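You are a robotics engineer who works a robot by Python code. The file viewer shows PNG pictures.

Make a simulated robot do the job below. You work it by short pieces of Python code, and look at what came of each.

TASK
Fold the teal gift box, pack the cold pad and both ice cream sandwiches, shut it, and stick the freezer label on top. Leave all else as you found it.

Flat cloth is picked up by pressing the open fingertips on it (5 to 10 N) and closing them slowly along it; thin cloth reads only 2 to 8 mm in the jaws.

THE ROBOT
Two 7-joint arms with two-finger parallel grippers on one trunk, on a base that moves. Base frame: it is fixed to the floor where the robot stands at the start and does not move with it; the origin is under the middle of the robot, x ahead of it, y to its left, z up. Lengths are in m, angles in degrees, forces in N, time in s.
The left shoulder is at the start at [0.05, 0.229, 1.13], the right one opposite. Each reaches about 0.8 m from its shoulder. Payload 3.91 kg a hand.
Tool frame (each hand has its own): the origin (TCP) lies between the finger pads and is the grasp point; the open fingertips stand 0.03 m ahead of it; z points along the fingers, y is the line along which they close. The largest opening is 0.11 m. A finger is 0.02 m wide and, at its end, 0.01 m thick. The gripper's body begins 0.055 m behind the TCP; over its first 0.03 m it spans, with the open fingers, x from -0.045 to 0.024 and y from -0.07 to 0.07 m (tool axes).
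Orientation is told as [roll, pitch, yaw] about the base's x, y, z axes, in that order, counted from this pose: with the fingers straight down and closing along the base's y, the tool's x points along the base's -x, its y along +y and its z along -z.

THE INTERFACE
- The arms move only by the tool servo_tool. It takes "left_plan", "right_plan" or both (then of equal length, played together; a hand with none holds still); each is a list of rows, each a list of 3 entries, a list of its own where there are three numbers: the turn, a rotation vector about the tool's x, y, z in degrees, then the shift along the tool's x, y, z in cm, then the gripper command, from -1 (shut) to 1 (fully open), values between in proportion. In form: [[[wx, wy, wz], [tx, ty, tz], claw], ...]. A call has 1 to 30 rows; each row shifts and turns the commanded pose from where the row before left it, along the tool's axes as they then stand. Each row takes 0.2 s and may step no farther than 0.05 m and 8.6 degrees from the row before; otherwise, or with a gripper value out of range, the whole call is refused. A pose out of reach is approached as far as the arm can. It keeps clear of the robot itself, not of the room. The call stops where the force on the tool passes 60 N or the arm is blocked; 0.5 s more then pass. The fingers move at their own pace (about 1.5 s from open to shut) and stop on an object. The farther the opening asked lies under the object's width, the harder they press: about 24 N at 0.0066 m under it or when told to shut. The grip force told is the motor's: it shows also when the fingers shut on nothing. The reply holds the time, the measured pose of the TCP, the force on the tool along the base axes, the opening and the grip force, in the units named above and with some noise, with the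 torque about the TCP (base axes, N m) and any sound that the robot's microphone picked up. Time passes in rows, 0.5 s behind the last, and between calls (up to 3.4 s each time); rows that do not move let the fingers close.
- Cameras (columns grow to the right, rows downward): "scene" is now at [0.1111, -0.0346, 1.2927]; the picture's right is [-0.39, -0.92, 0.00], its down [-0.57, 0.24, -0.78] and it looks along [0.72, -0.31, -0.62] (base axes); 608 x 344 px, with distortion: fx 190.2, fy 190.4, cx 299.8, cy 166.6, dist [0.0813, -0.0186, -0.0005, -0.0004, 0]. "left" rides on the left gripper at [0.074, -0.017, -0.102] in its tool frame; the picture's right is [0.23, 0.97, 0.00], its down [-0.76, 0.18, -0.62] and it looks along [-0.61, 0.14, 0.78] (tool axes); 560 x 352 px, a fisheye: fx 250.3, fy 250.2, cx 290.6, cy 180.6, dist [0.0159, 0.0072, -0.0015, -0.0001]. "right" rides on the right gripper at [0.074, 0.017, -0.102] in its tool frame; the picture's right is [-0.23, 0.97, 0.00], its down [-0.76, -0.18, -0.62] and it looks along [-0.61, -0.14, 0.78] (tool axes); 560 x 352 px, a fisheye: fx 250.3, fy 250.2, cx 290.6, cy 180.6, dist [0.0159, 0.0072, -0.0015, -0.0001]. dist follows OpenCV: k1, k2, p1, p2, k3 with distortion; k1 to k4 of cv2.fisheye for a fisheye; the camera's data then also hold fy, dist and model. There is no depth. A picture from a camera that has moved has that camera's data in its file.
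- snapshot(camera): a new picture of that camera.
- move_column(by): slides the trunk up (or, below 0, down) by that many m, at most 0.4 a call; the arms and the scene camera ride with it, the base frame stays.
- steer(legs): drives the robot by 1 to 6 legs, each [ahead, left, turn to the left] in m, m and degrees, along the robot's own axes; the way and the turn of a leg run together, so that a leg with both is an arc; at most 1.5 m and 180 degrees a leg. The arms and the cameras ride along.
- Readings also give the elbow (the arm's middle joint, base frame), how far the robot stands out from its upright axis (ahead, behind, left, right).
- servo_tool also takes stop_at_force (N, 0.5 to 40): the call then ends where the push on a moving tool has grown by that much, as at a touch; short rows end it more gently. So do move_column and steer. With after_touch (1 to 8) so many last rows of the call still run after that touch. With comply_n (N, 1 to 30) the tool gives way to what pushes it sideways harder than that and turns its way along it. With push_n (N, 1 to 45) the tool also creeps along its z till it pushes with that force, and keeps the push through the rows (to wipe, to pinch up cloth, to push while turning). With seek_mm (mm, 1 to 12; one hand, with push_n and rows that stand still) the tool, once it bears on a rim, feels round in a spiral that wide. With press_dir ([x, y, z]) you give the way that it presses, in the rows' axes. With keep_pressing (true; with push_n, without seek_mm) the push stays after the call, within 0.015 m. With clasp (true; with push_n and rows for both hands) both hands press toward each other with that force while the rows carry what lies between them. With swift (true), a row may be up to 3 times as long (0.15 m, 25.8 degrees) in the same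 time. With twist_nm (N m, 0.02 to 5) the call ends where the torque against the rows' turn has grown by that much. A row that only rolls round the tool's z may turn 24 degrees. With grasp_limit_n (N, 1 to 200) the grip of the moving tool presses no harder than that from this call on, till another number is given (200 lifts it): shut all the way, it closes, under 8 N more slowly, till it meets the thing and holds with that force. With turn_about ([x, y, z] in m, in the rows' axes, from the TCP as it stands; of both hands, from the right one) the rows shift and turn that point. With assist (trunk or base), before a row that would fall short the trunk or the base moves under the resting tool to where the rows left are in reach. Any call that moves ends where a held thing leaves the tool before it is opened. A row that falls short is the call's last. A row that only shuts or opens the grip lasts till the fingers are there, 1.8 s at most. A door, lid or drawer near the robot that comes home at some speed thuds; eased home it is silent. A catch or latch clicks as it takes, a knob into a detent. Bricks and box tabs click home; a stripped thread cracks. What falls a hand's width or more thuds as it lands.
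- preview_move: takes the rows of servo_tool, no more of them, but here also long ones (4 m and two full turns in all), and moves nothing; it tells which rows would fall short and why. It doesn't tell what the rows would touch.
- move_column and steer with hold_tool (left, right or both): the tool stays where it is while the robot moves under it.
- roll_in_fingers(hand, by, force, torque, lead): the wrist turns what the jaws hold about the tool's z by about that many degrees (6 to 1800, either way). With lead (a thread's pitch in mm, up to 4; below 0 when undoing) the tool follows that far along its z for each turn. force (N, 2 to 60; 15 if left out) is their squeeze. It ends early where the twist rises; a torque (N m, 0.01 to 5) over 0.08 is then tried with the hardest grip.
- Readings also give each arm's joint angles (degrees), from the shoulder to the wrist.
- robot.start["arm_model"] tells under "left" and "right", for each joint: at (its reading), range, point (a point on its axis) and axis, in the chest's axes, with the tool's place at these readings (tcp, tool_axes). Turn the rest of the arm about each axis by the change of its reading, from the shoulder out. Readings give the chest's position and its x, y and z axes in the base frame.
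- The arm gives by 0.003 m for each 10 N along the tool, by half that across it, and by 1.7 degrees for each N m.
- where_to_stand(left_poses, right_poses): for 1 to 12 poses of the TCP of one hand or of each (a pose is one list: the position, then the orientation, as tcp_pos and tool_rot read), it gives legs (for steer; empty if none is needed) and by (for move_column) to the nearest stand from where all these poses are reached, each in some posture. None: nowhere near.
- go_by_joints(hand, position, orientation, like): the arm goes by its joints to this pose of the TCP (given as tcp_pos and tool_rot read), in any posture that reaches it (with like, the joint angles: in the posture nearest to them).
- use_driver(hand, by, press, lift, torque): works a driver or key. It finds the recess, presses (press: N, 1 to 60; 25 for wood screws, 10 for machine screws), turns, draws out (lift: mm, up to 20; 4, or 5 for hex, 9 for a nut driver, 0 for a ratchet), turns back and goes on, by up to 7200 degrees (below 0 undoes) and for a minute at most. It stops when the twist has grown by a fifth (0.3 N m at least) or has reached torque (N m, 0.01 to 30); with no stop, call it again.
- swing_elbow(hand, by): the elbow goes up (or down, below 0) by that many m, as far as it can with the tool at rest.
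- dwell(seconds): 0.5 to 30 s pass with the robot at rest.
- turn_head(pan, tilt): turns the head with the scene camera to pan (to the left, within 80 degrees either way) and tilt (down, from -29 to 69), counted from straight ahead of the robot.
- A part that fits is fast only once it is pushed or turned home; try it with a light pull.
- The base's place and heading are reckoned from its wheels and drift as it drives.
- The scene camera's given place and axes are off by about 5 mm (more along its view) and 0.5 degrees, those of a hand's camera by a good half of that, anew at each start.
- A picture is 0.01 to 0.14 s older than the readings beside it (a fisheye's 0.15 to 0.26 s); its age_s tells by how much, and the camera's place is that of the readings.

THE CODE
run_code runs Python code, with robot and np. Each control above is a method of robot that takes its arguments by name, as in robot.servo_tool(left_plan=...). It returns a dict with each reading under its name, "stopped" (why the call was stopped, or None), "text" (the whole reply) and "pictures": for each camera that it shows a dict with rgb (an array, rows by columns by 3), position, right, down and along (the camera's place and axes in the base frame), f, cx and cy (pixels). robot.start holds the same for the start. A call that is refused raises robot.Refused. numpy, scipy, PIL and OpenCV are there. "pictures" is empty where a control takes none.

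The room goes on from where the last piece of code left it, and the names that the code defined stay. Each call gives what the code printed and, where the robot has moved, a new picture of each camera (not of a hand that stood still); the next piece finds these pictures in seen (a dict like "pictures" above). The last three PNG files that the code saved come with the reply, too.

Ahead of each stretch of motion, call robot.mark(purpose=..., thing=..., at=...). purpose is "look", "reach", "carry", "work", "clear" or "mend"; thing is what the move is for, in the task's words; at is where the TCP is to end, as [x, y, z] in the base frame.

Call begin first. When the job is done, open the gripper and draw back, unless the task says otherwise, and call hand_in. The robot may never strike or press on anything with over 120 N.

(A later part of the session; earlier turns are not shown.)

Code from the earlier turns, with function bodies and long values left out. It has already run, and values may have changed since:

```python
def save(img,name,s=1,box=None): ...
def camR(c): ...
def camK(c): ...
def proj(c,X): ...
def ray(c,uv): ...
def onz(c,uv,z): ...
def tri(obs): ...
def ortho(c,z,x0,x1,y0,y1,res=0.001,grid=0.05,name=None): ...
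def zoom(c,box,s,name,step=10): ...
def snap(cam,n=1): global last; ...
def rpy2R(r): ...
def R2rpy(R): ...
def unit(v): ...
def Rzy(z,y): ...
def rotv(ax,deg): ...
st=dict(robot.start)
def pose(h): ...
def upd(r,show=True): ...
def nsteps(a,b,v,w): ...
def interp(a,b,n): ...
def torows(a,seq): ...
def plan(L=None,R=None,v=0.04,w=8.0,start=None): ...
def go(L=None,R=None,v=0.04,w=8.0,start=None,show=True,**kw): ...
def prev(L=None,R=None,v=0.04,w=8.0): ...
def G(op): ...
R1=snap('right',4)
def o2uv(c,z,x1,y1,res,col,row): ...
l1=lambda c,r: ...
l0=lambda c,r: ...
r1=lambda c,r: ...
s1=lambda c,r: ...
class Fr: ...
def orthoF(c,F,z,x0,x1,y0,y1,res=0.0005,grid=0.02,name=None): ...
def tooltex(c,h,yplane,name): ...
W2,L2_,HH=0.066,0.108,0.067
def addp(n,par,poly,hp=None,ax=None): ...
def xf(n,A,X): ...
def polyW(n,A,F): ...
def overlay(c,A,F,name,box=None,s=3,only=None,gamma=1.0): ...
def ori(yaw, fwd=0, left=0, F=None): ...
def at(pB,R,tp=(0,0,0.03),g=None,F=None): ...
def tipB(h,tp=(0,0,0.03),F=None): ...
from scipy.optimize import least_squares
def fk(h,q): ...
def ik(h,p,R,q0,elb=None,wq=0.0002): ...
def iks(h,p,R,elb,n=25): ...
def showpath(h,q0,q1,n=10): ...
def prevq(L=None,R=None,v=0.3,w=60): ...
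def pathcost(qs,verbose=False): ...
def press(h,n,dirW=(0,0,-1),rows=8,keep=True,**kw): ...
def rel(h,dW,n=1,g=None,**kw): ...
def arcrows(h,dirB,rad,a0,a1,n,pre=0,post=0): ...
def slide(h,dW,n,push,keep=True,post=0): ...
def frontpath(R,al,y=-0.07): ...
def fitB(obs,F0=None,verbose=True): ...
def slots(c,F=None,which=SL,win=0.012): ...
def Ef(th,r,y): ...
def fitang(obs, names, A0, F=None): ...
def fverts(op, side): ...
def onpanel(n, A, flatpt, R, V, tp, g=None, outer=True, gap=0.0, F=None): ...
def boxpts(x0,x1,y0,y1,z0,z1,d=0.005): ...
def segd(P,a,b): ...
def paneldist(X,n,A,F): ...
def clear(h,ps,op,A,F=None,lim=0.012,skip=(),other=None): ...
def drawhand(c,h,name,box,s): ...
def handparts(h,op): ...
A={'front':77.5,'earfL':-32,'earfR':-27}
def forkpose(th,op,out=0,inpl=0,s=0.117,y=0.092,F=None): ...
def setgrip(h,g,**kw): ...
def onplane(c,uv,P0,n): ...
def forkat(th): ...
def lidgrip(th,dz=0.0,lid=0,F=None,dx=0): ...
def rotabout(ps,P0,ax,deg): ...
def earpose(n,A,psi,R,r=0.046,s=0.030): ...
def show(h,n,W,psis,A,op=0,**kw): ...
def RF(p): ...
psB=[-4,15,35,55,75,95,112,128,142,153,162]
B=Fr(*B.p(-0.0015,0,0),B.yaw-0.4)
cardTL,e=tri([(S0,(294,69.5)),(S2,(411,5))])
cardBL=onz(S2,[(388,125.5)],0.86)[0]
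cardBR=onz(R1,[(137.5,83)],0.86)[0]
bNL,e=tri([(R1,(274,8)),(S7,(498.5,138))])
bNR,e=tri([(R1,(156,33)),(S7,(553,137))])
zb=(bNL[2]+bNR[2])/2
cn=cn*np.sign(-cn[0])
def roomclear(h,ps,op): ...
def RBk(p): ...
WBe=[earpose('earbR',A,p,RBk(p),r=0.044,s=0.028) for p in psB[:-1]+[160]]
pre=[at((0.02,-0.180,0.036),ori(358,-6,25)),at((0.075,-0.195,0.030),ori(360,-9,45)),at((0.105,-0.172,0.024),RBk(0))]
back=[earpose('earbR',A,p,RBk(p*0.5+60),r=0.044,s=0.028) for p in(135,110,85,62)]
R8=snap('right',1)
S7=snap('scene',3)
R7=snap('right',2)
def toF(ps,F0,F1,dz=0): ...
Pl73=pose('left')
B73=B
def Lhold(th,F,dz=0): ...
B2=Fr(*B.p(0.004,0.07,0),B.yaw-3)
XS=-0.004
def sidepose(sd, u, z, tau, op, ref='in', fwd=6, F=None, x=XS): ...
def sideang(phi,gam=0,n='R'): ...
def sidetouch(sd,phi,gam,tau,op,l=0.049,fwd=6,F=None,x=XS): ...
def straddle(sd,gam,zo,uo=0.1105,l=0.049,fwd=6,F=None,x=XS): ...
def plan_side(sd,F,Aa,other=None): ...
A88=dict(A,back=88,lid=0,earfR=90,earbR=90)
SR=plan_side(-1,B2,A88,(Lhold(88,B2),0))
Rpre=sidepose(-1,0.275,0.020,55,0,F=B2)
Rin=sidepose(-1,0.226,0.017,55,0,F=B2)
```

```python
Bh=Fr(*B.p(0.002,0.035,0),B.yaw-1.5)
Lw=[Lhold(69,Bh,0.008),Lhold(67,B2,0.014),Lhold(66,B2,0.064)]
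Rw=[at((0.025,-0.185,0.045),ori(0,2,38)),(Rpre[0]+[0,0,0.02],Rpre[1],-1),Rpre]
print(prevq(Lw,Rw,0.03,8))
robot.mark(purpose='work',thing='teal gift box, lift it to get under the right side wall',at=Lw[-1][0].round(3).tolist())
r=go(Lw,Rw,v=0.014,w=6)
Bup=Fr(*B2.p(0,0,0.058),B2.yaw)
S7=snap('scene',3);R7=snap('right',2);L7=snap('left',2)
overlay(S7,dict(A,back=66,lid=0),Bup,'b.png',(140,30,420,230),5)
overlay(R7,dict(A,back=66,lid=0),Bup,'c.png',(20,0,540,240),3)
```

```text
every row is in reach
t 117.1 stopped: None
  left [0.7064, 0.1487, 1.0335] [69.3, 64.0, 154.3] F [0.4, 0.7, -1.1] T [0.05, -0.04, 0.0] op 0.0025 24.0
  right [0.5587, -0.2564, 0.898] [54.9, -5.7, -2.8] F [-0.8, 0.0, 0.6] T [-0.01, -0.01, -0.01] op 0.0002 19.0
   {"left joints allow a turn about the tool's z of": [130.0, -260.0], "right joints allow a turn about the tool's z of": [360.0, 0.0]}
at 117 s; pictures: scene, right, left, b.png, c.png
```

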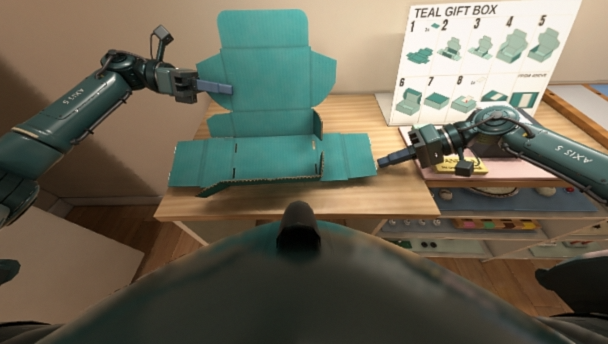

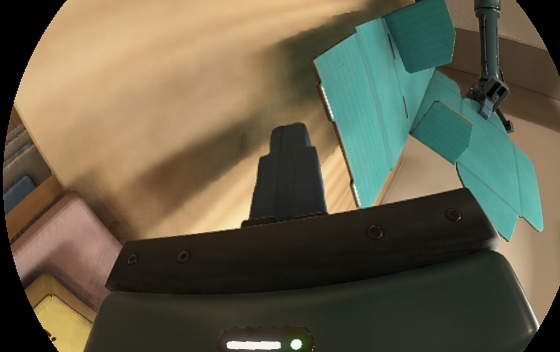

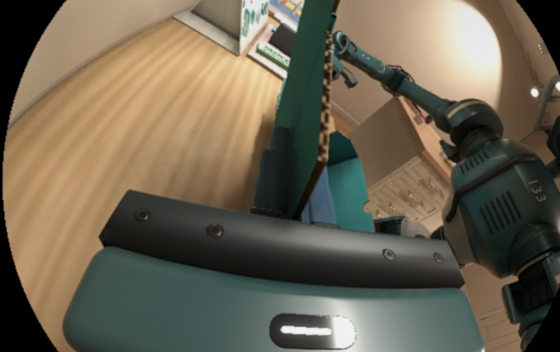

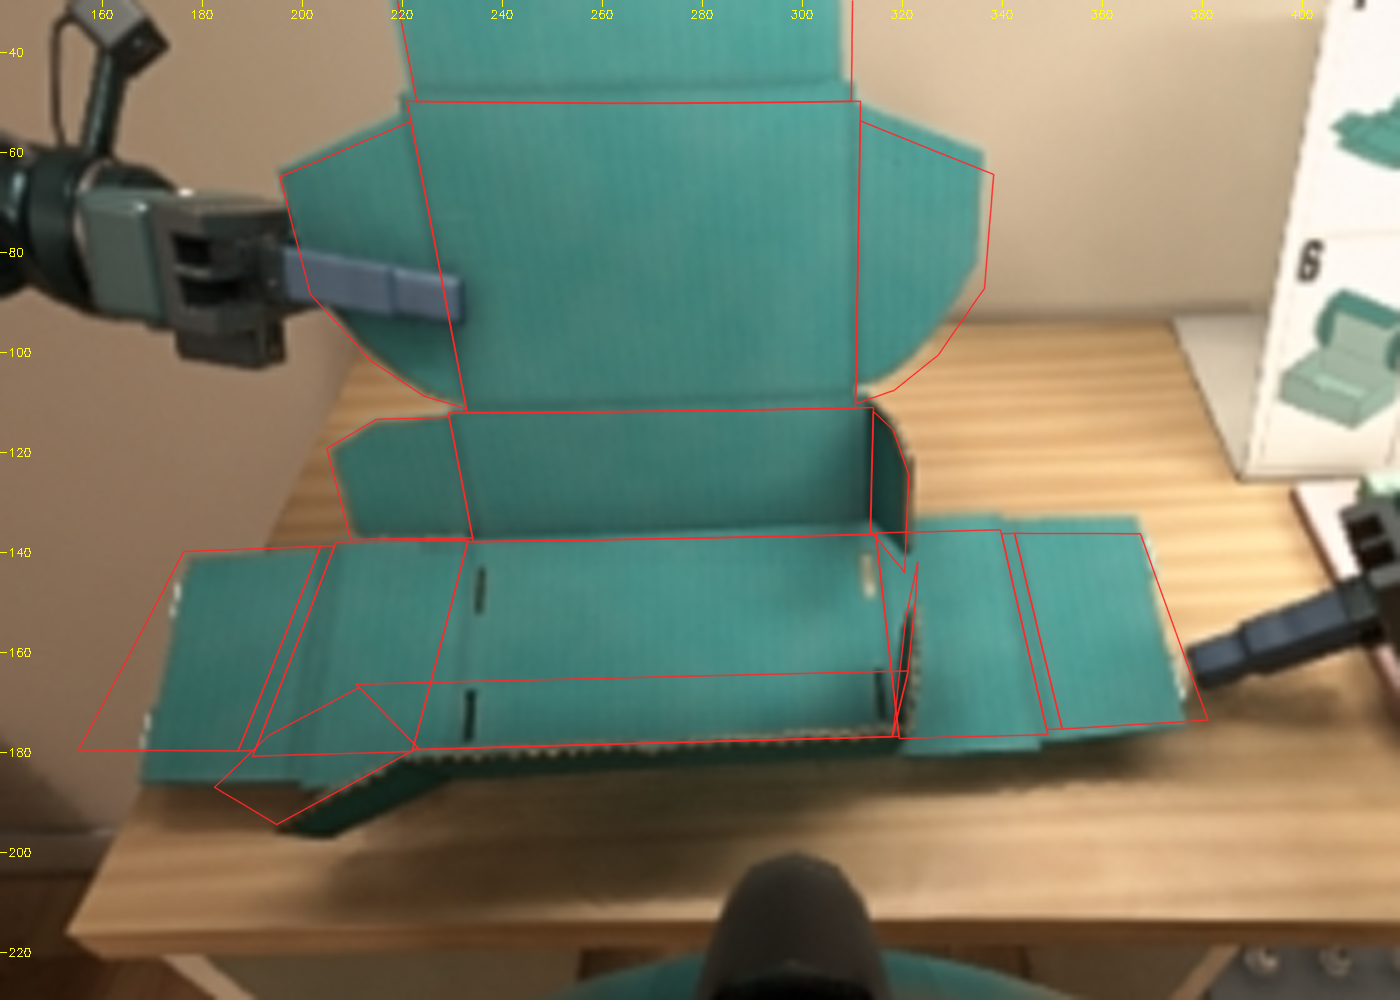

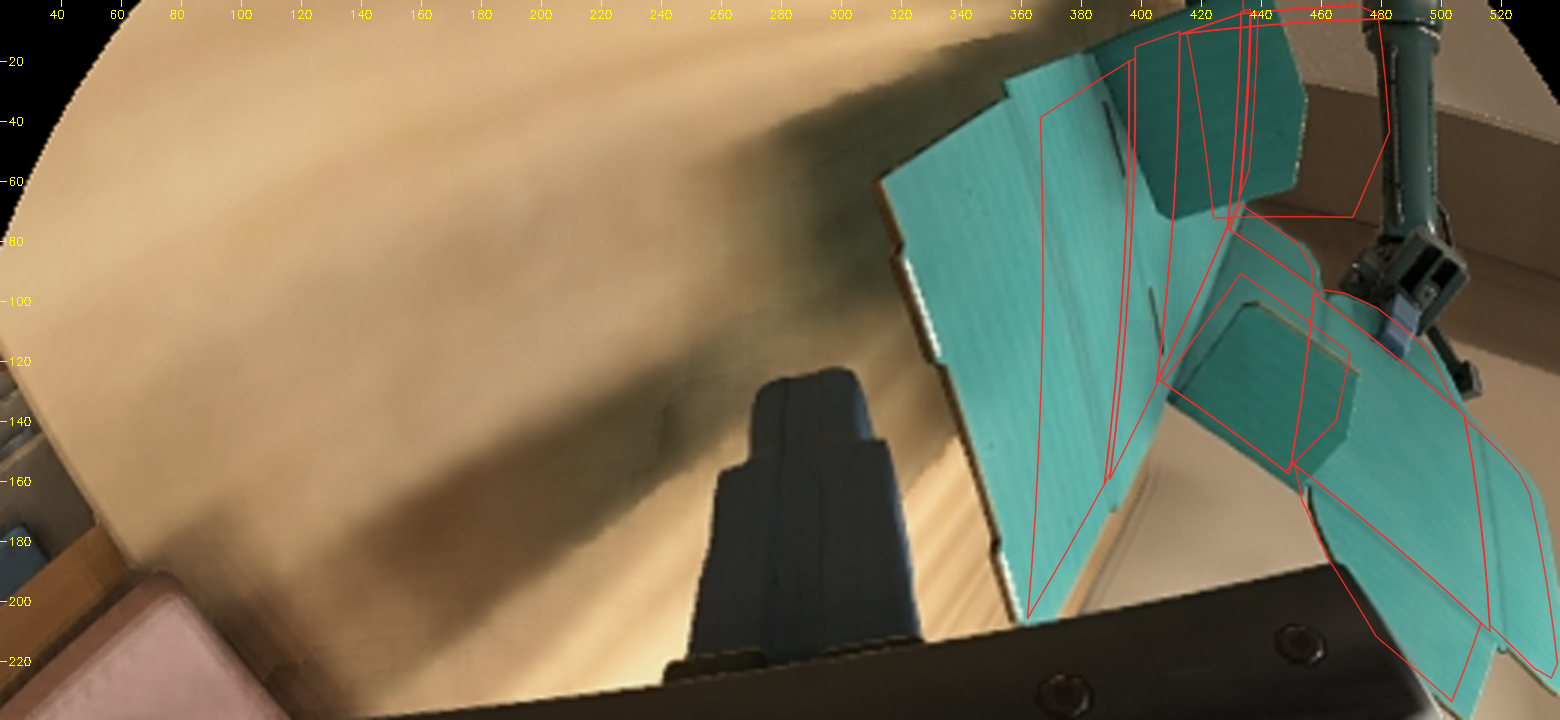

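```python
for uvr,uvs in(((313.5,60),(378,174.5)),((359.5,208),(367.5,133.5))):
    X,e=tri([(R7,uvr),(S7,uvs)]); print(B2.inv(X),e)
print(B2.inv(onplane(R7,[(313.5,60),(359.5,208)],B2.p(0,-0.25,0),B2.R[:,1])),tipB('right',F=B2),st['right_joint angles'])
```

```text
[-0.0472 -0.2541  0.0308] [array([2.5, 3.3]), array([0.1, 0.9])]
[ 0.0676 -0.2481  0.058 ] [array([1.9, 3.2]), array([-0.5,  1. ])]
[[-0.0477 -0.25    0.0269]
 [ 0.0623 -0.25    0.0568]] [-0.0034 -0.2732  0.0188] [37.2, 67.6, -47.4, 101.8, -56.3, 63.4, -172.2]
at 117 s; pictures: none, as the robot has not moved
```

```python
robot.mark(purpose='work',thing='teal gift box, raise the right side wall',at=SR[0][0][0].round(3).tolist())
Lw=[Lhold(66,B2,0.072),Lhold(66,B2,0.036),Lhold(68,B2,0.0),Lhold(78,B2,-0.002),Lhold(88,B2,-0.002)]
Rw=[sidepose(-1,0.222,0.017,55,0,F=B2,x=0.002),sidepose(-1,0.214,0.024,55,0,F=B2,x=0),sidepose(-1,0.207,0.032,54,0,F=B2),sidepose(-1,0.202,0.045,54,0,F=B2),sidepose(-1,0.196,0.060,54,0,F=B2)]
print(prevq(Lw,Rw,0.03,8))
r=go(Lw,Rw,v=0.011,w=4)
B=B2
r=press('left',8,rows=4)
S7=snap('scene',3);R7=snap('right',2);L7=snap('left',2)
A.update(back=88,lid=0)
overlay(S7,dict(A,outR=42),B,'b.png',(140,30,420,230),5)
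overlay(R7,dict(A,outR=42),B,'c.png',(20,0,540,240),3)
```

```text
every row is in reach
t 121.2 stopped: None
  left [0.6613, 0.1561, 0.9834] [14.3, 80.6, 101.5] F [0.8, 1.1, 5.1] T [-0.35, -0.04, 0.07] op 0.0025 24.1
  right [0.5616, -0.1795, 0.9393] [53.5, -6.2, -2.7] F [-1.2, -2.2, 0.4] T [-0.06, 0.0, 0.0] op 0.0002 19.0
   {"left joints allow a turn about the tool's z of": [100.0, -290.0], "right joints allow a turn about the tool's z of": [340.0, -20.0]}
t 122.1 stopped: None
  left [0.6612, 0.1561, 0.9834] [13.6, 80.6, 100.7] F [1.5, 1.1, 9.4] T [-0.28, 0.01, 0.08] op 0.0025 23.9
  right [0.5616, -0.1795, 0.9393] [53.7, -6.4, -2.6] F [0.0, -1.0, -1.5] T [-0.01, 0.04, -0.01] op 0.0002 18.8
   {"left joints allow a turn about the tool's z of": [100.0, -290.0]}
at 122 s; pictures: scene, right, left, b.png, c.png
```

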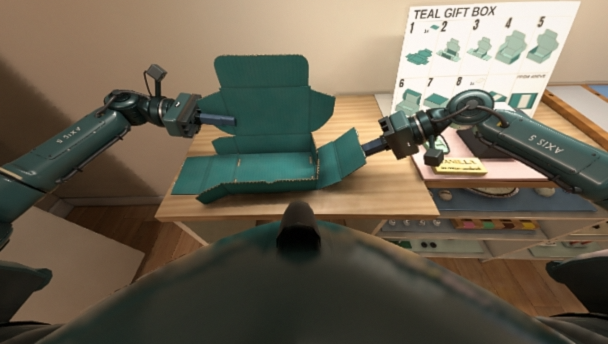

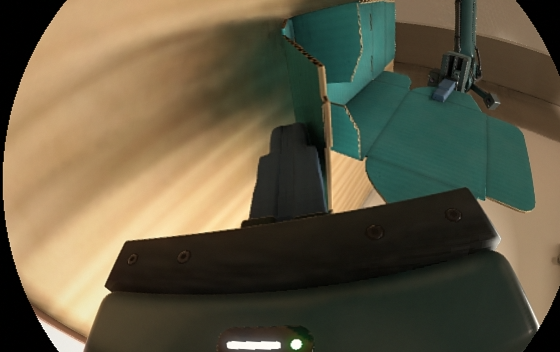

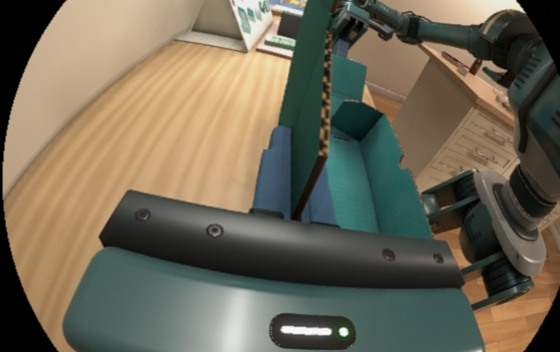

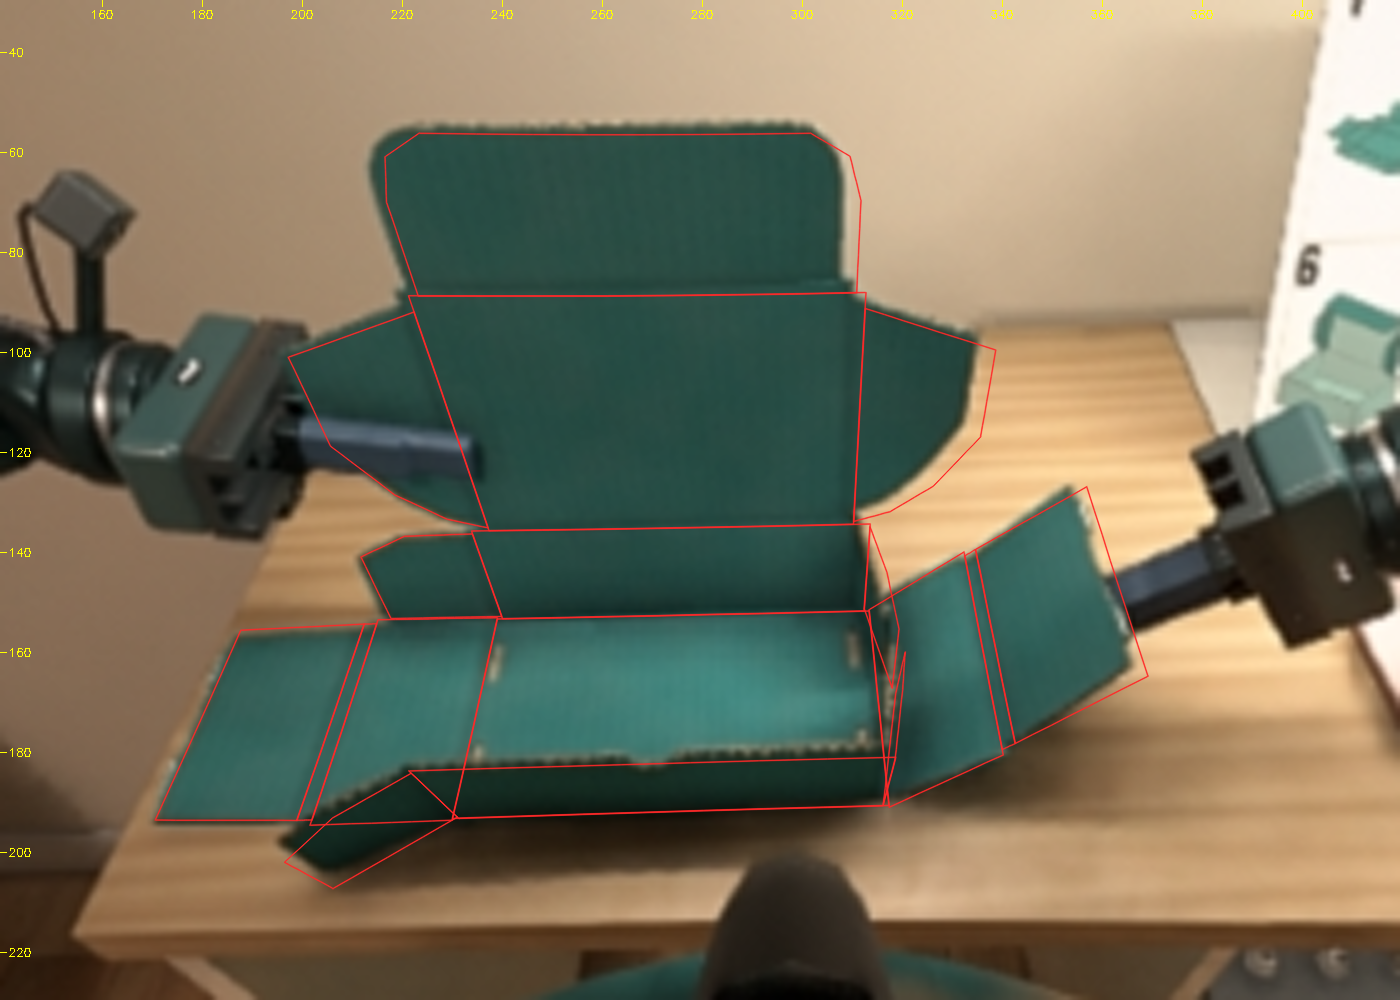

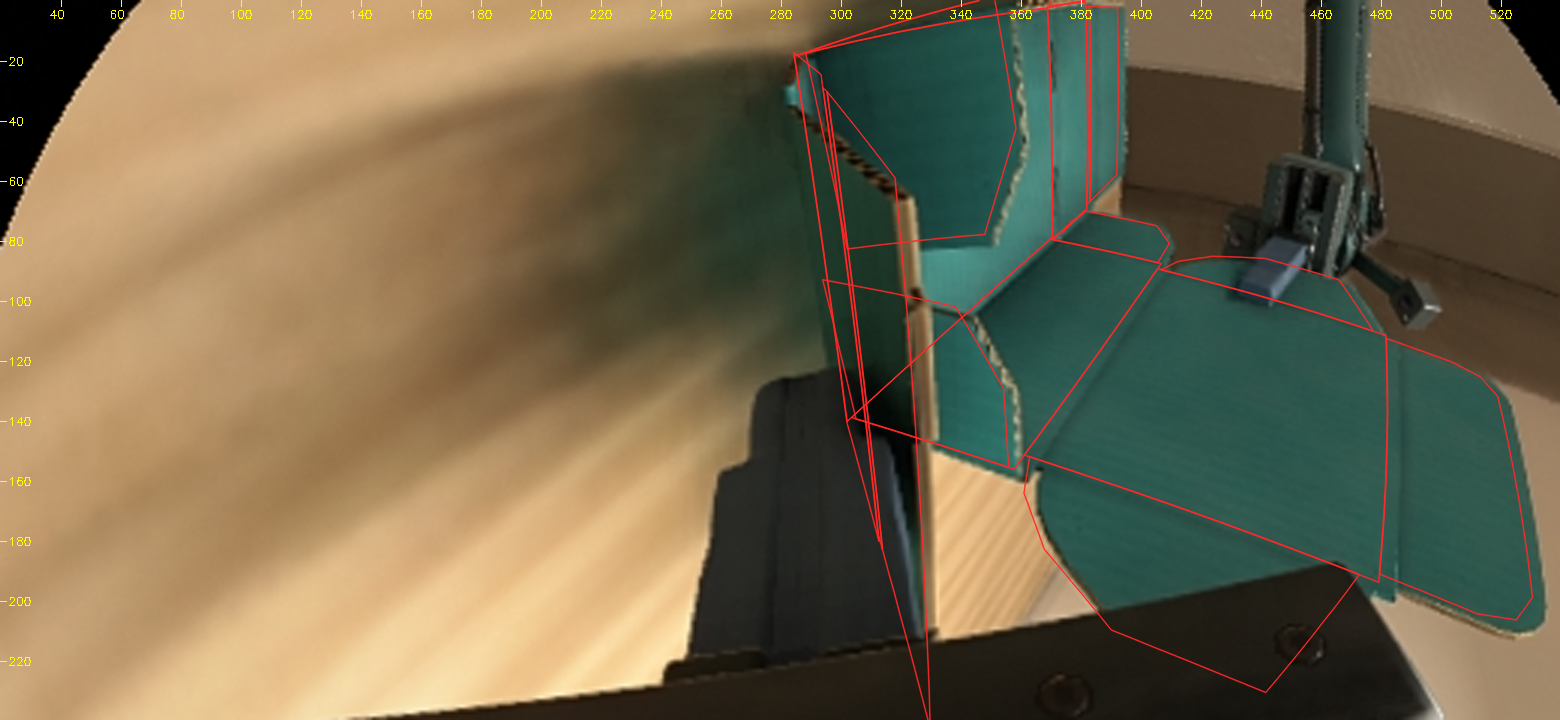

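```python
B=Fr(*B.p(0.003,0.002,0.001),B.yaw+0.3)
import io,contextlib
with contextlib.redirect_stdout(io.StringIO()): SR=plan_side(-1,B,A88)
robot.mark(purpose='work',thing='teal gift box, raise and roll the right side wall',at=SR[8][0][0].round(3).tolist())
r=go(R=[s[0] for s in SR[:9]],v=0.013,w=6)
S7=snap('scene',3);R7=snap('right',2);L7=snap('left',2)
overlay(S7,dict(A88,**SR[8][2]),B,'b.png',(180,80,400,210),6)
overlay(R7,dict(A88,**SR[8][2]),B,'c.png',(120,0,540,240),3)
overlay(L7,dict(A88,**SR[8][2]),B,'a.png',(280,0,460,200),5)
```

```text
t 125.9 stopped: None
  left [0.6615, 0.1559, 0.9834] [14.1, 80.7, 101.2] F [0.8, 3.0, 6.9] T [-0.31, 0.06, 0.0] op 0.0025 23.8
  right [0.573, -0.0653, 0.9598] [47.0, -5.9, -2.4] F [0.4, -0.9, 2.0] T [0.09, 0.02, 0.03] op 0.0694 0.5
   {"right joints allow a turn about the tool's z of": [300.0, -40.0]}
at 126 s; pictures: scene, right, b.png, c.png, a.png
```

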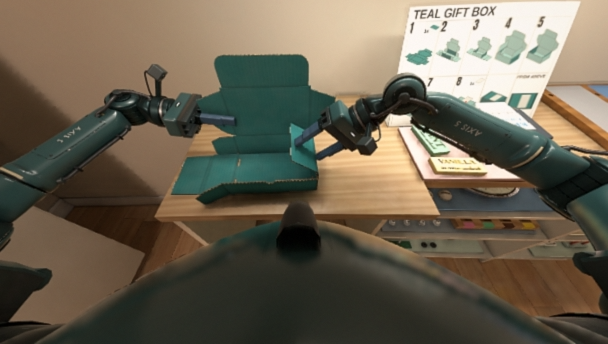

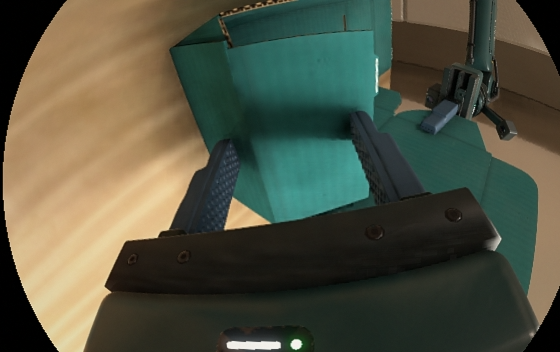

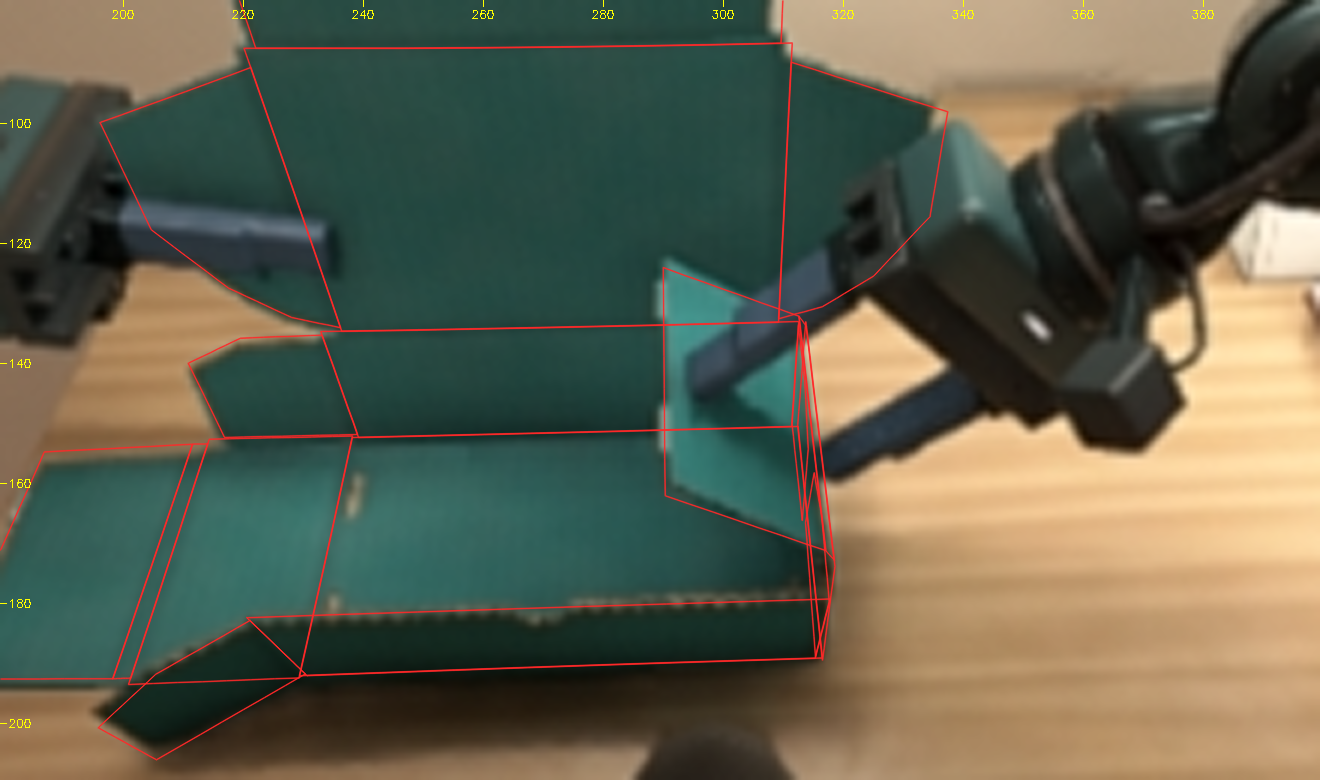

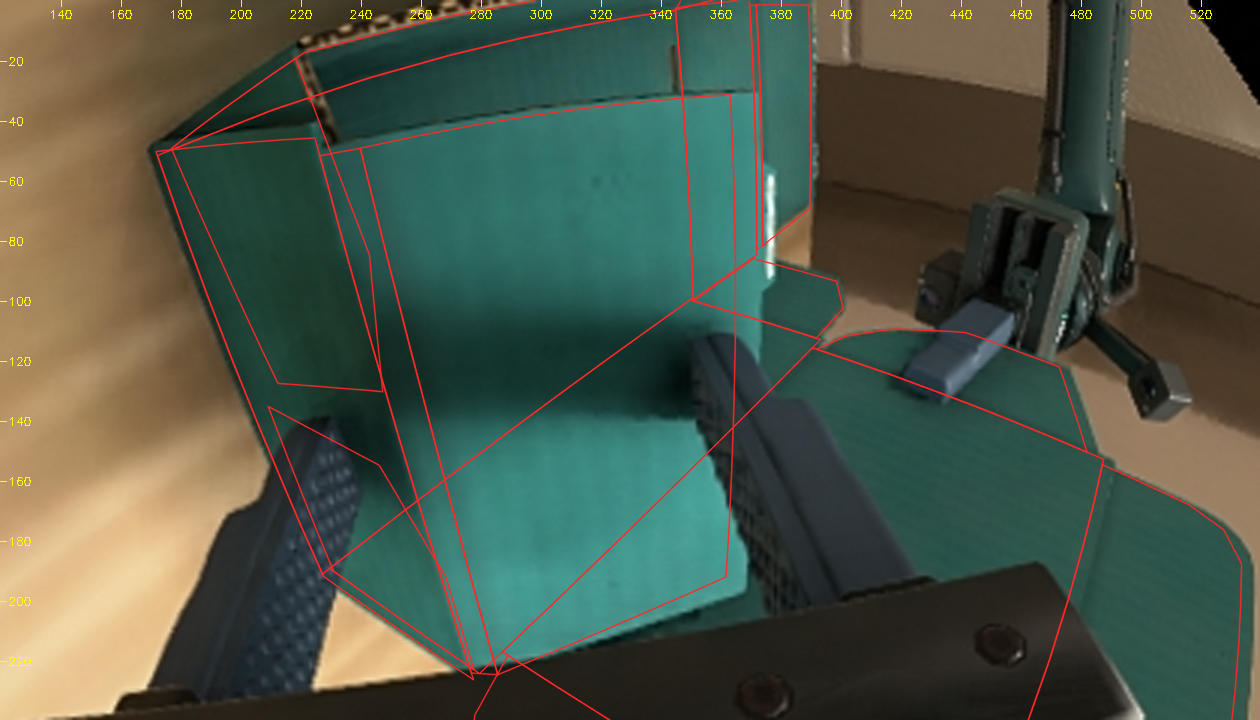

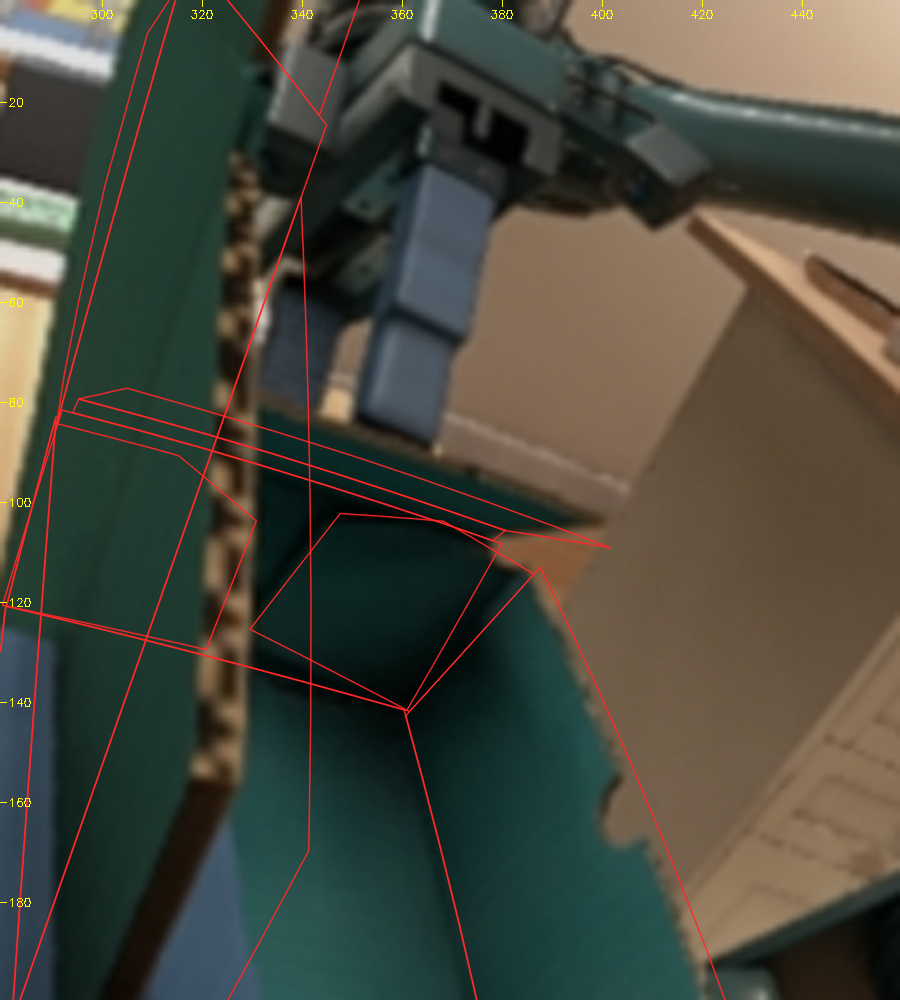

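```python
r=go(R=[s[0] for s in SR[9:15]],v=0.010,w=5)
S7=snap('scene',3);R7=snap('right',2);L7=snap('left',2)
overlay(S7,dict(A88,**SR[14][2]),B,'b.png',(180,80,400,210),6)
overlay(R7,dict(A88,**SR[14][2]),B,'c.png',(120,0,540,240),3,only=['base','outR','inR','front'])
overlay(L7,dict(A88,**SR[14][2]),B,'a.png',(280,0,460,200),5,gamma=0.6,only=['base','inR'])
```

```text
t 128.7 stopped: None
  left [0.661, 0.1559, 0.9834] [13.3, 80.7, 100.3] F [1.4, 1.6, 8.8] T [-0.27, -0.03, 0.04] op 0.0025 23.7
  right [0.5709, -0.0519, 0.9216] [12.1, -6.2, -2.7] F [1.4, 1.0, 2.2] T [0.11, 0.04, -0.02] op 0.0447 1.4
   {"right joints allow a turn about the tool's z of": [290.0, -70.0]}
at 129 s; pictures: scene, right, b.png, c.png, a.png
```

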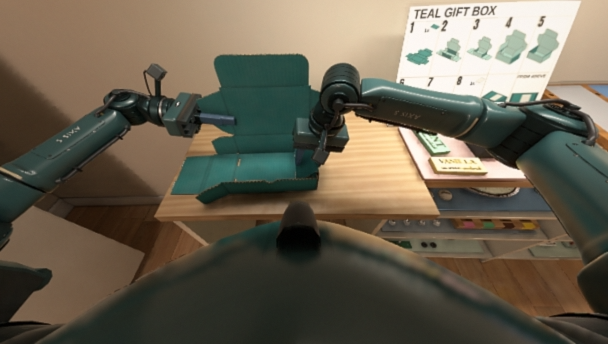

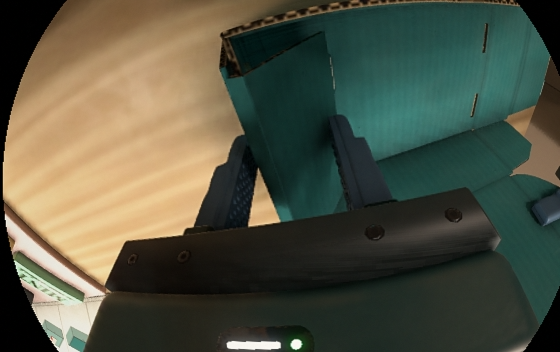

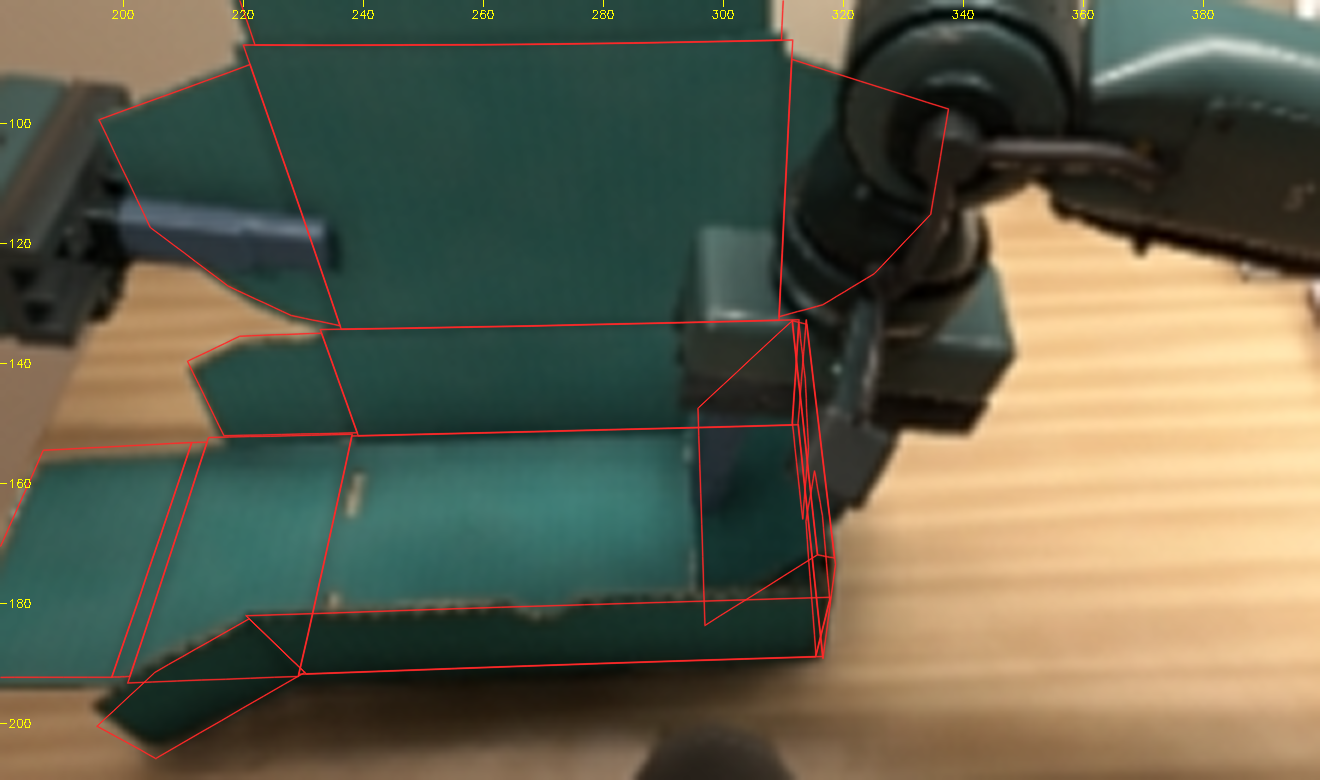

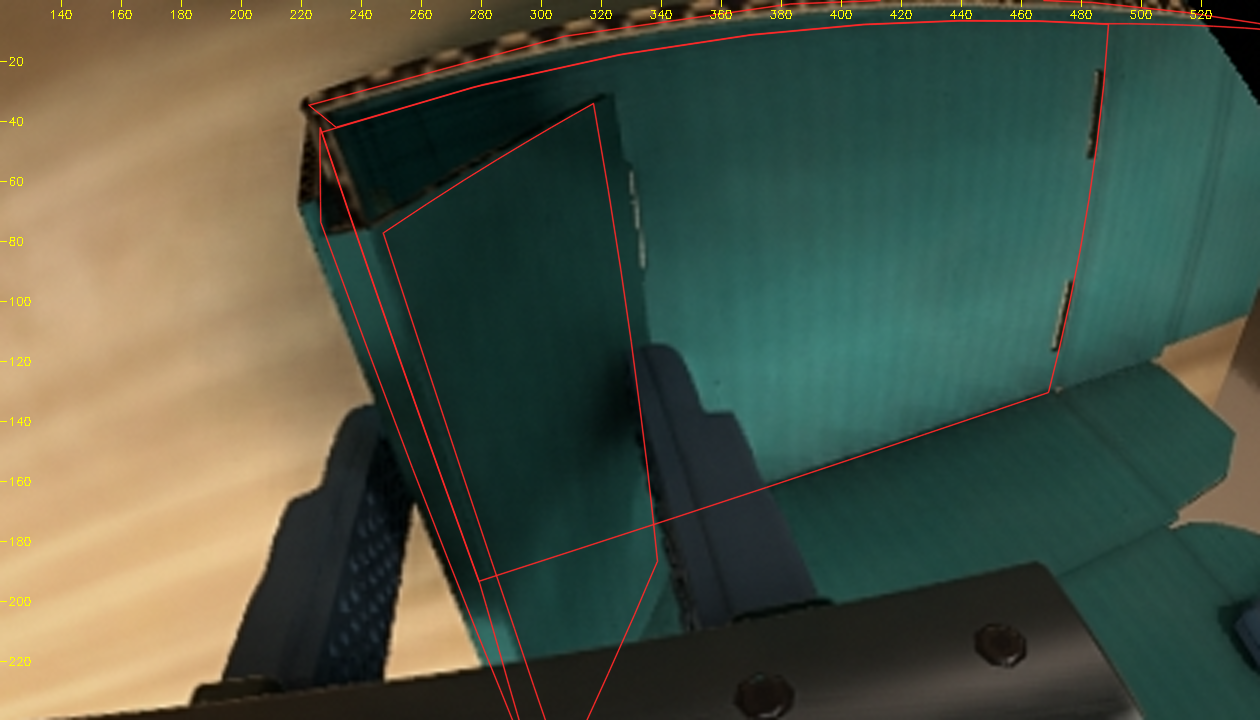

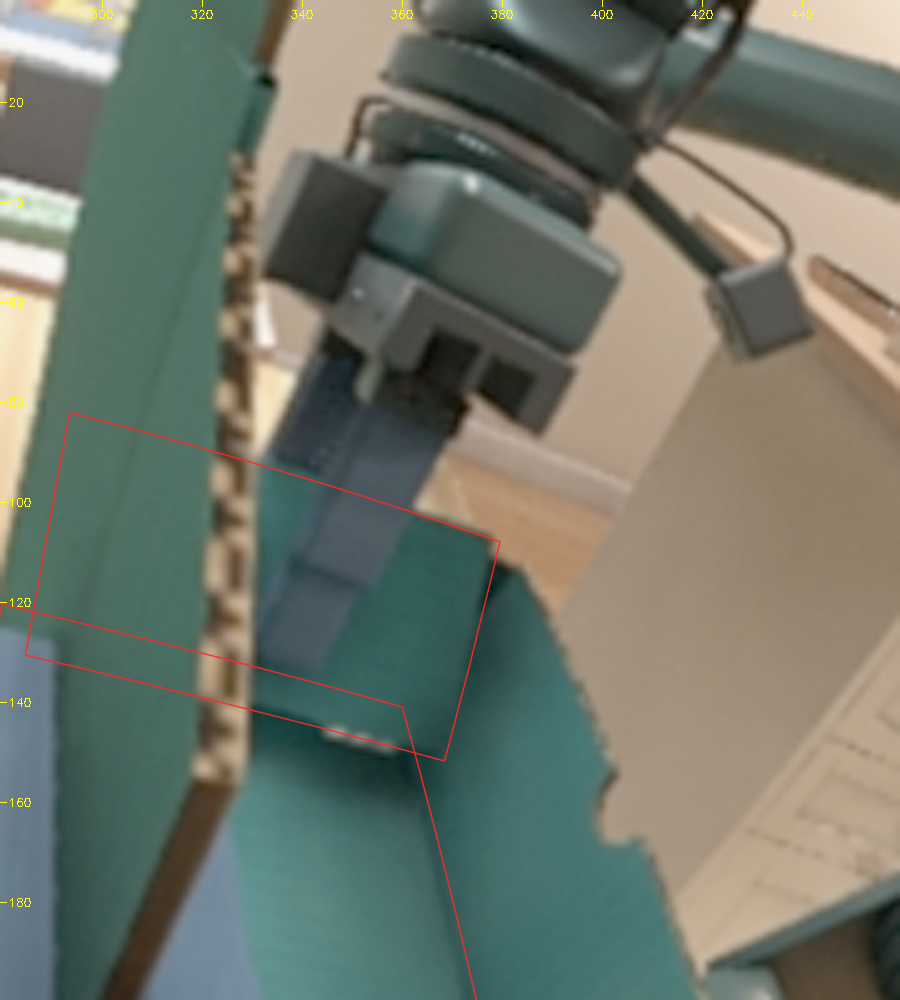

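```python
Pfin=sidepose(-1,0.1108,0.018,0,0.0135,ref='out')
robot.mark(purpose='work',thing='teal gift box, lock the right side wall',at=Pfin[0].round(3).tolist())
r=go(R=[s[0] for s in SR[15:]]+[Pfin,None,None],v=0.006,w=3)
print([l for l in r['text'].split('\n') if 'sound' in l or 'click' in l or 'heard' in l])
S7=snap('scene',3);R7=snap('right',2);L7=snap('left',2)
An=dict(A88,**sideang(90,180))
overlay(R7,An,B,'c.png',(180,0,440,240),4,only=[],gamma=0.7)
overlay(L7,An,B,'a.png',(280,40,460,200),6,gamma=0.6,only=[])
```

```text
t 130.7 stopped: None
  left [0.661, 0.1536, 0.9832] [13.3, 80.7, 100.3] F [1.2, 0.5, 7.8] T [-0.25, -0.02, 0.06] op 0.0025 23.5
  right [0.5698, -0.0594, 0.9152] [0.8, -6.1, -2.6] F [1.0, 4.7, 9.7] T [0.26, -0.03, -0.06] op 0.0169 13.4
   {"right joints allow a turn about the tool's z of": [280.0, -70.0]}
[]
at 131 s; pictures: scene, right, c.png, a.png
```

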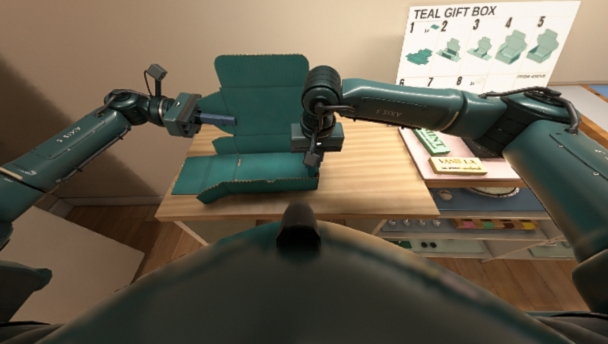

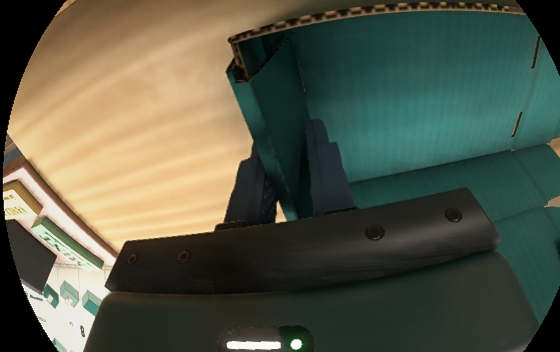

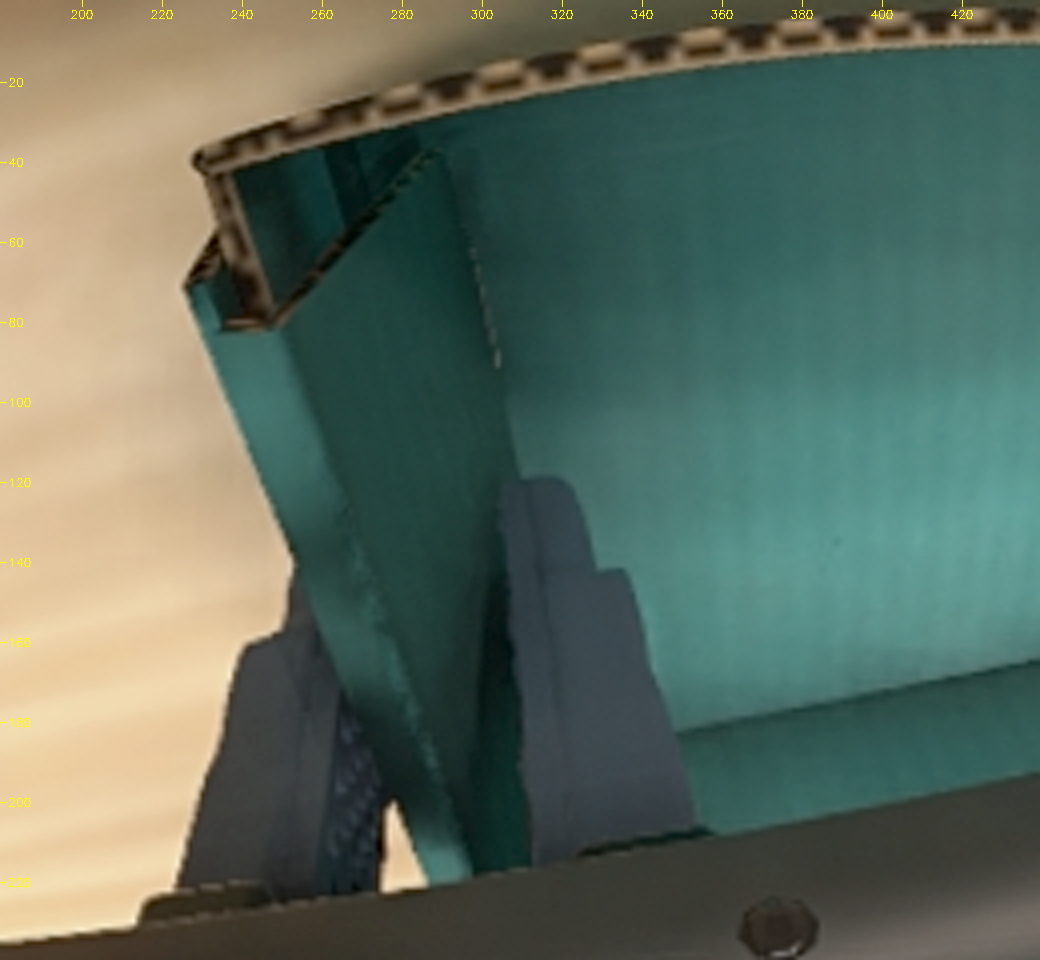

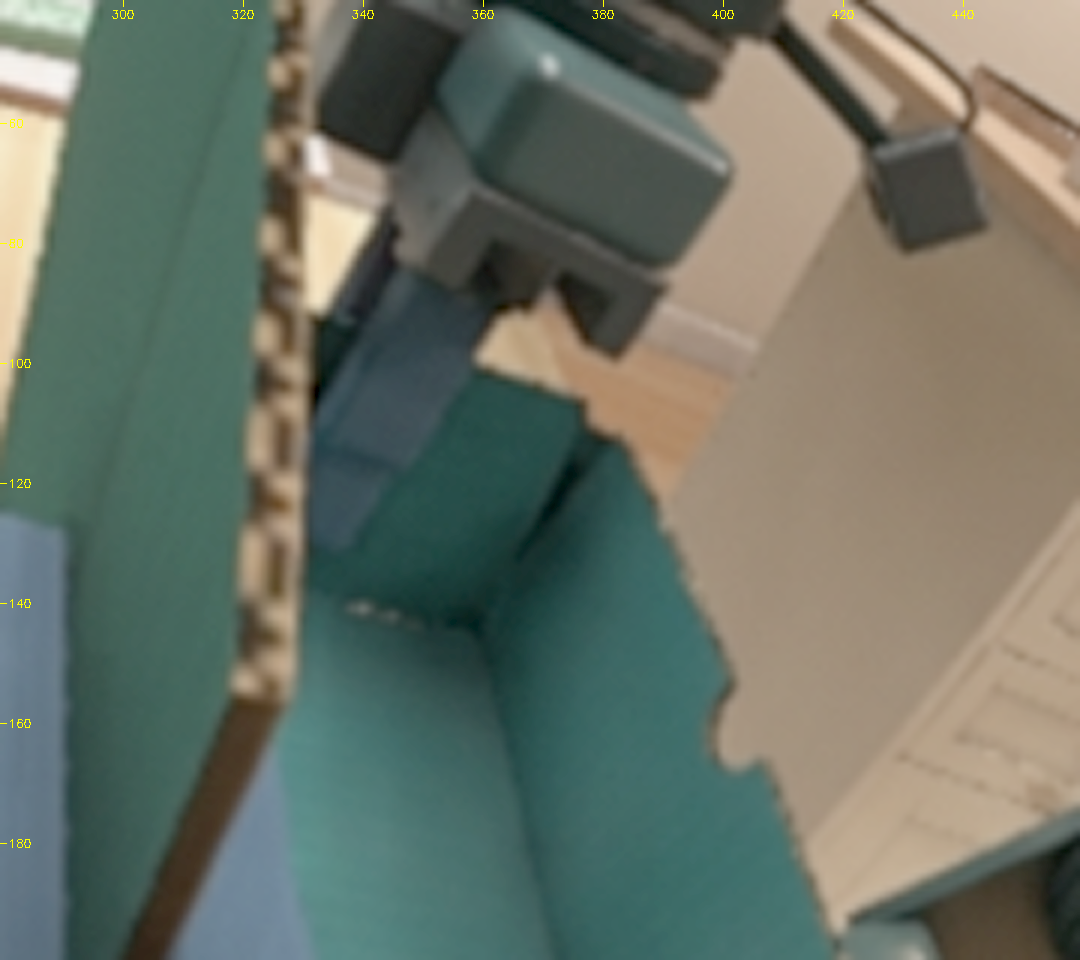

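```python
def snd(r): print([l for l in r['text'].split('\n') if any(k in l.lower() for k in('sound','click','hear','thud'))])
p,R=pose('right')
r=go(R=[(p+B.R@np.array([0,-0.001,0.0028]),R,-1),None,None,None],v=0.01); snd(r)
R7=snap('right',2);L7=snap('left',2)
overlay(R7,An,B,'c.png',(180,0,440,240),4,only=[],gamma=0.7)
overlay(L7,An,B,'a.png',(280,40,460,200),6,gamma=0.6,only=[])
```

```text
t 131.6 stopped: None
  left [0.6601, 0.1541, 0.9831] [14.1, 80.6, 101.2] F [0.6, -1.1, 5.7] T [-0.28, 0.02, 0.06] op 0.0025 23.8
  right [0.5701, -0.0628, 0.9134] [0.5, -6.1, -2.6] F [0.6, 2.5, 2.4] T [0.2, -0.08, -0.01] op 0.0119 20.8
   {"right joints allow a turn about the tool's z of": [280.0, -70.0]}
[]
at 132 s; pictures: scene, right, c.png, a.png
```

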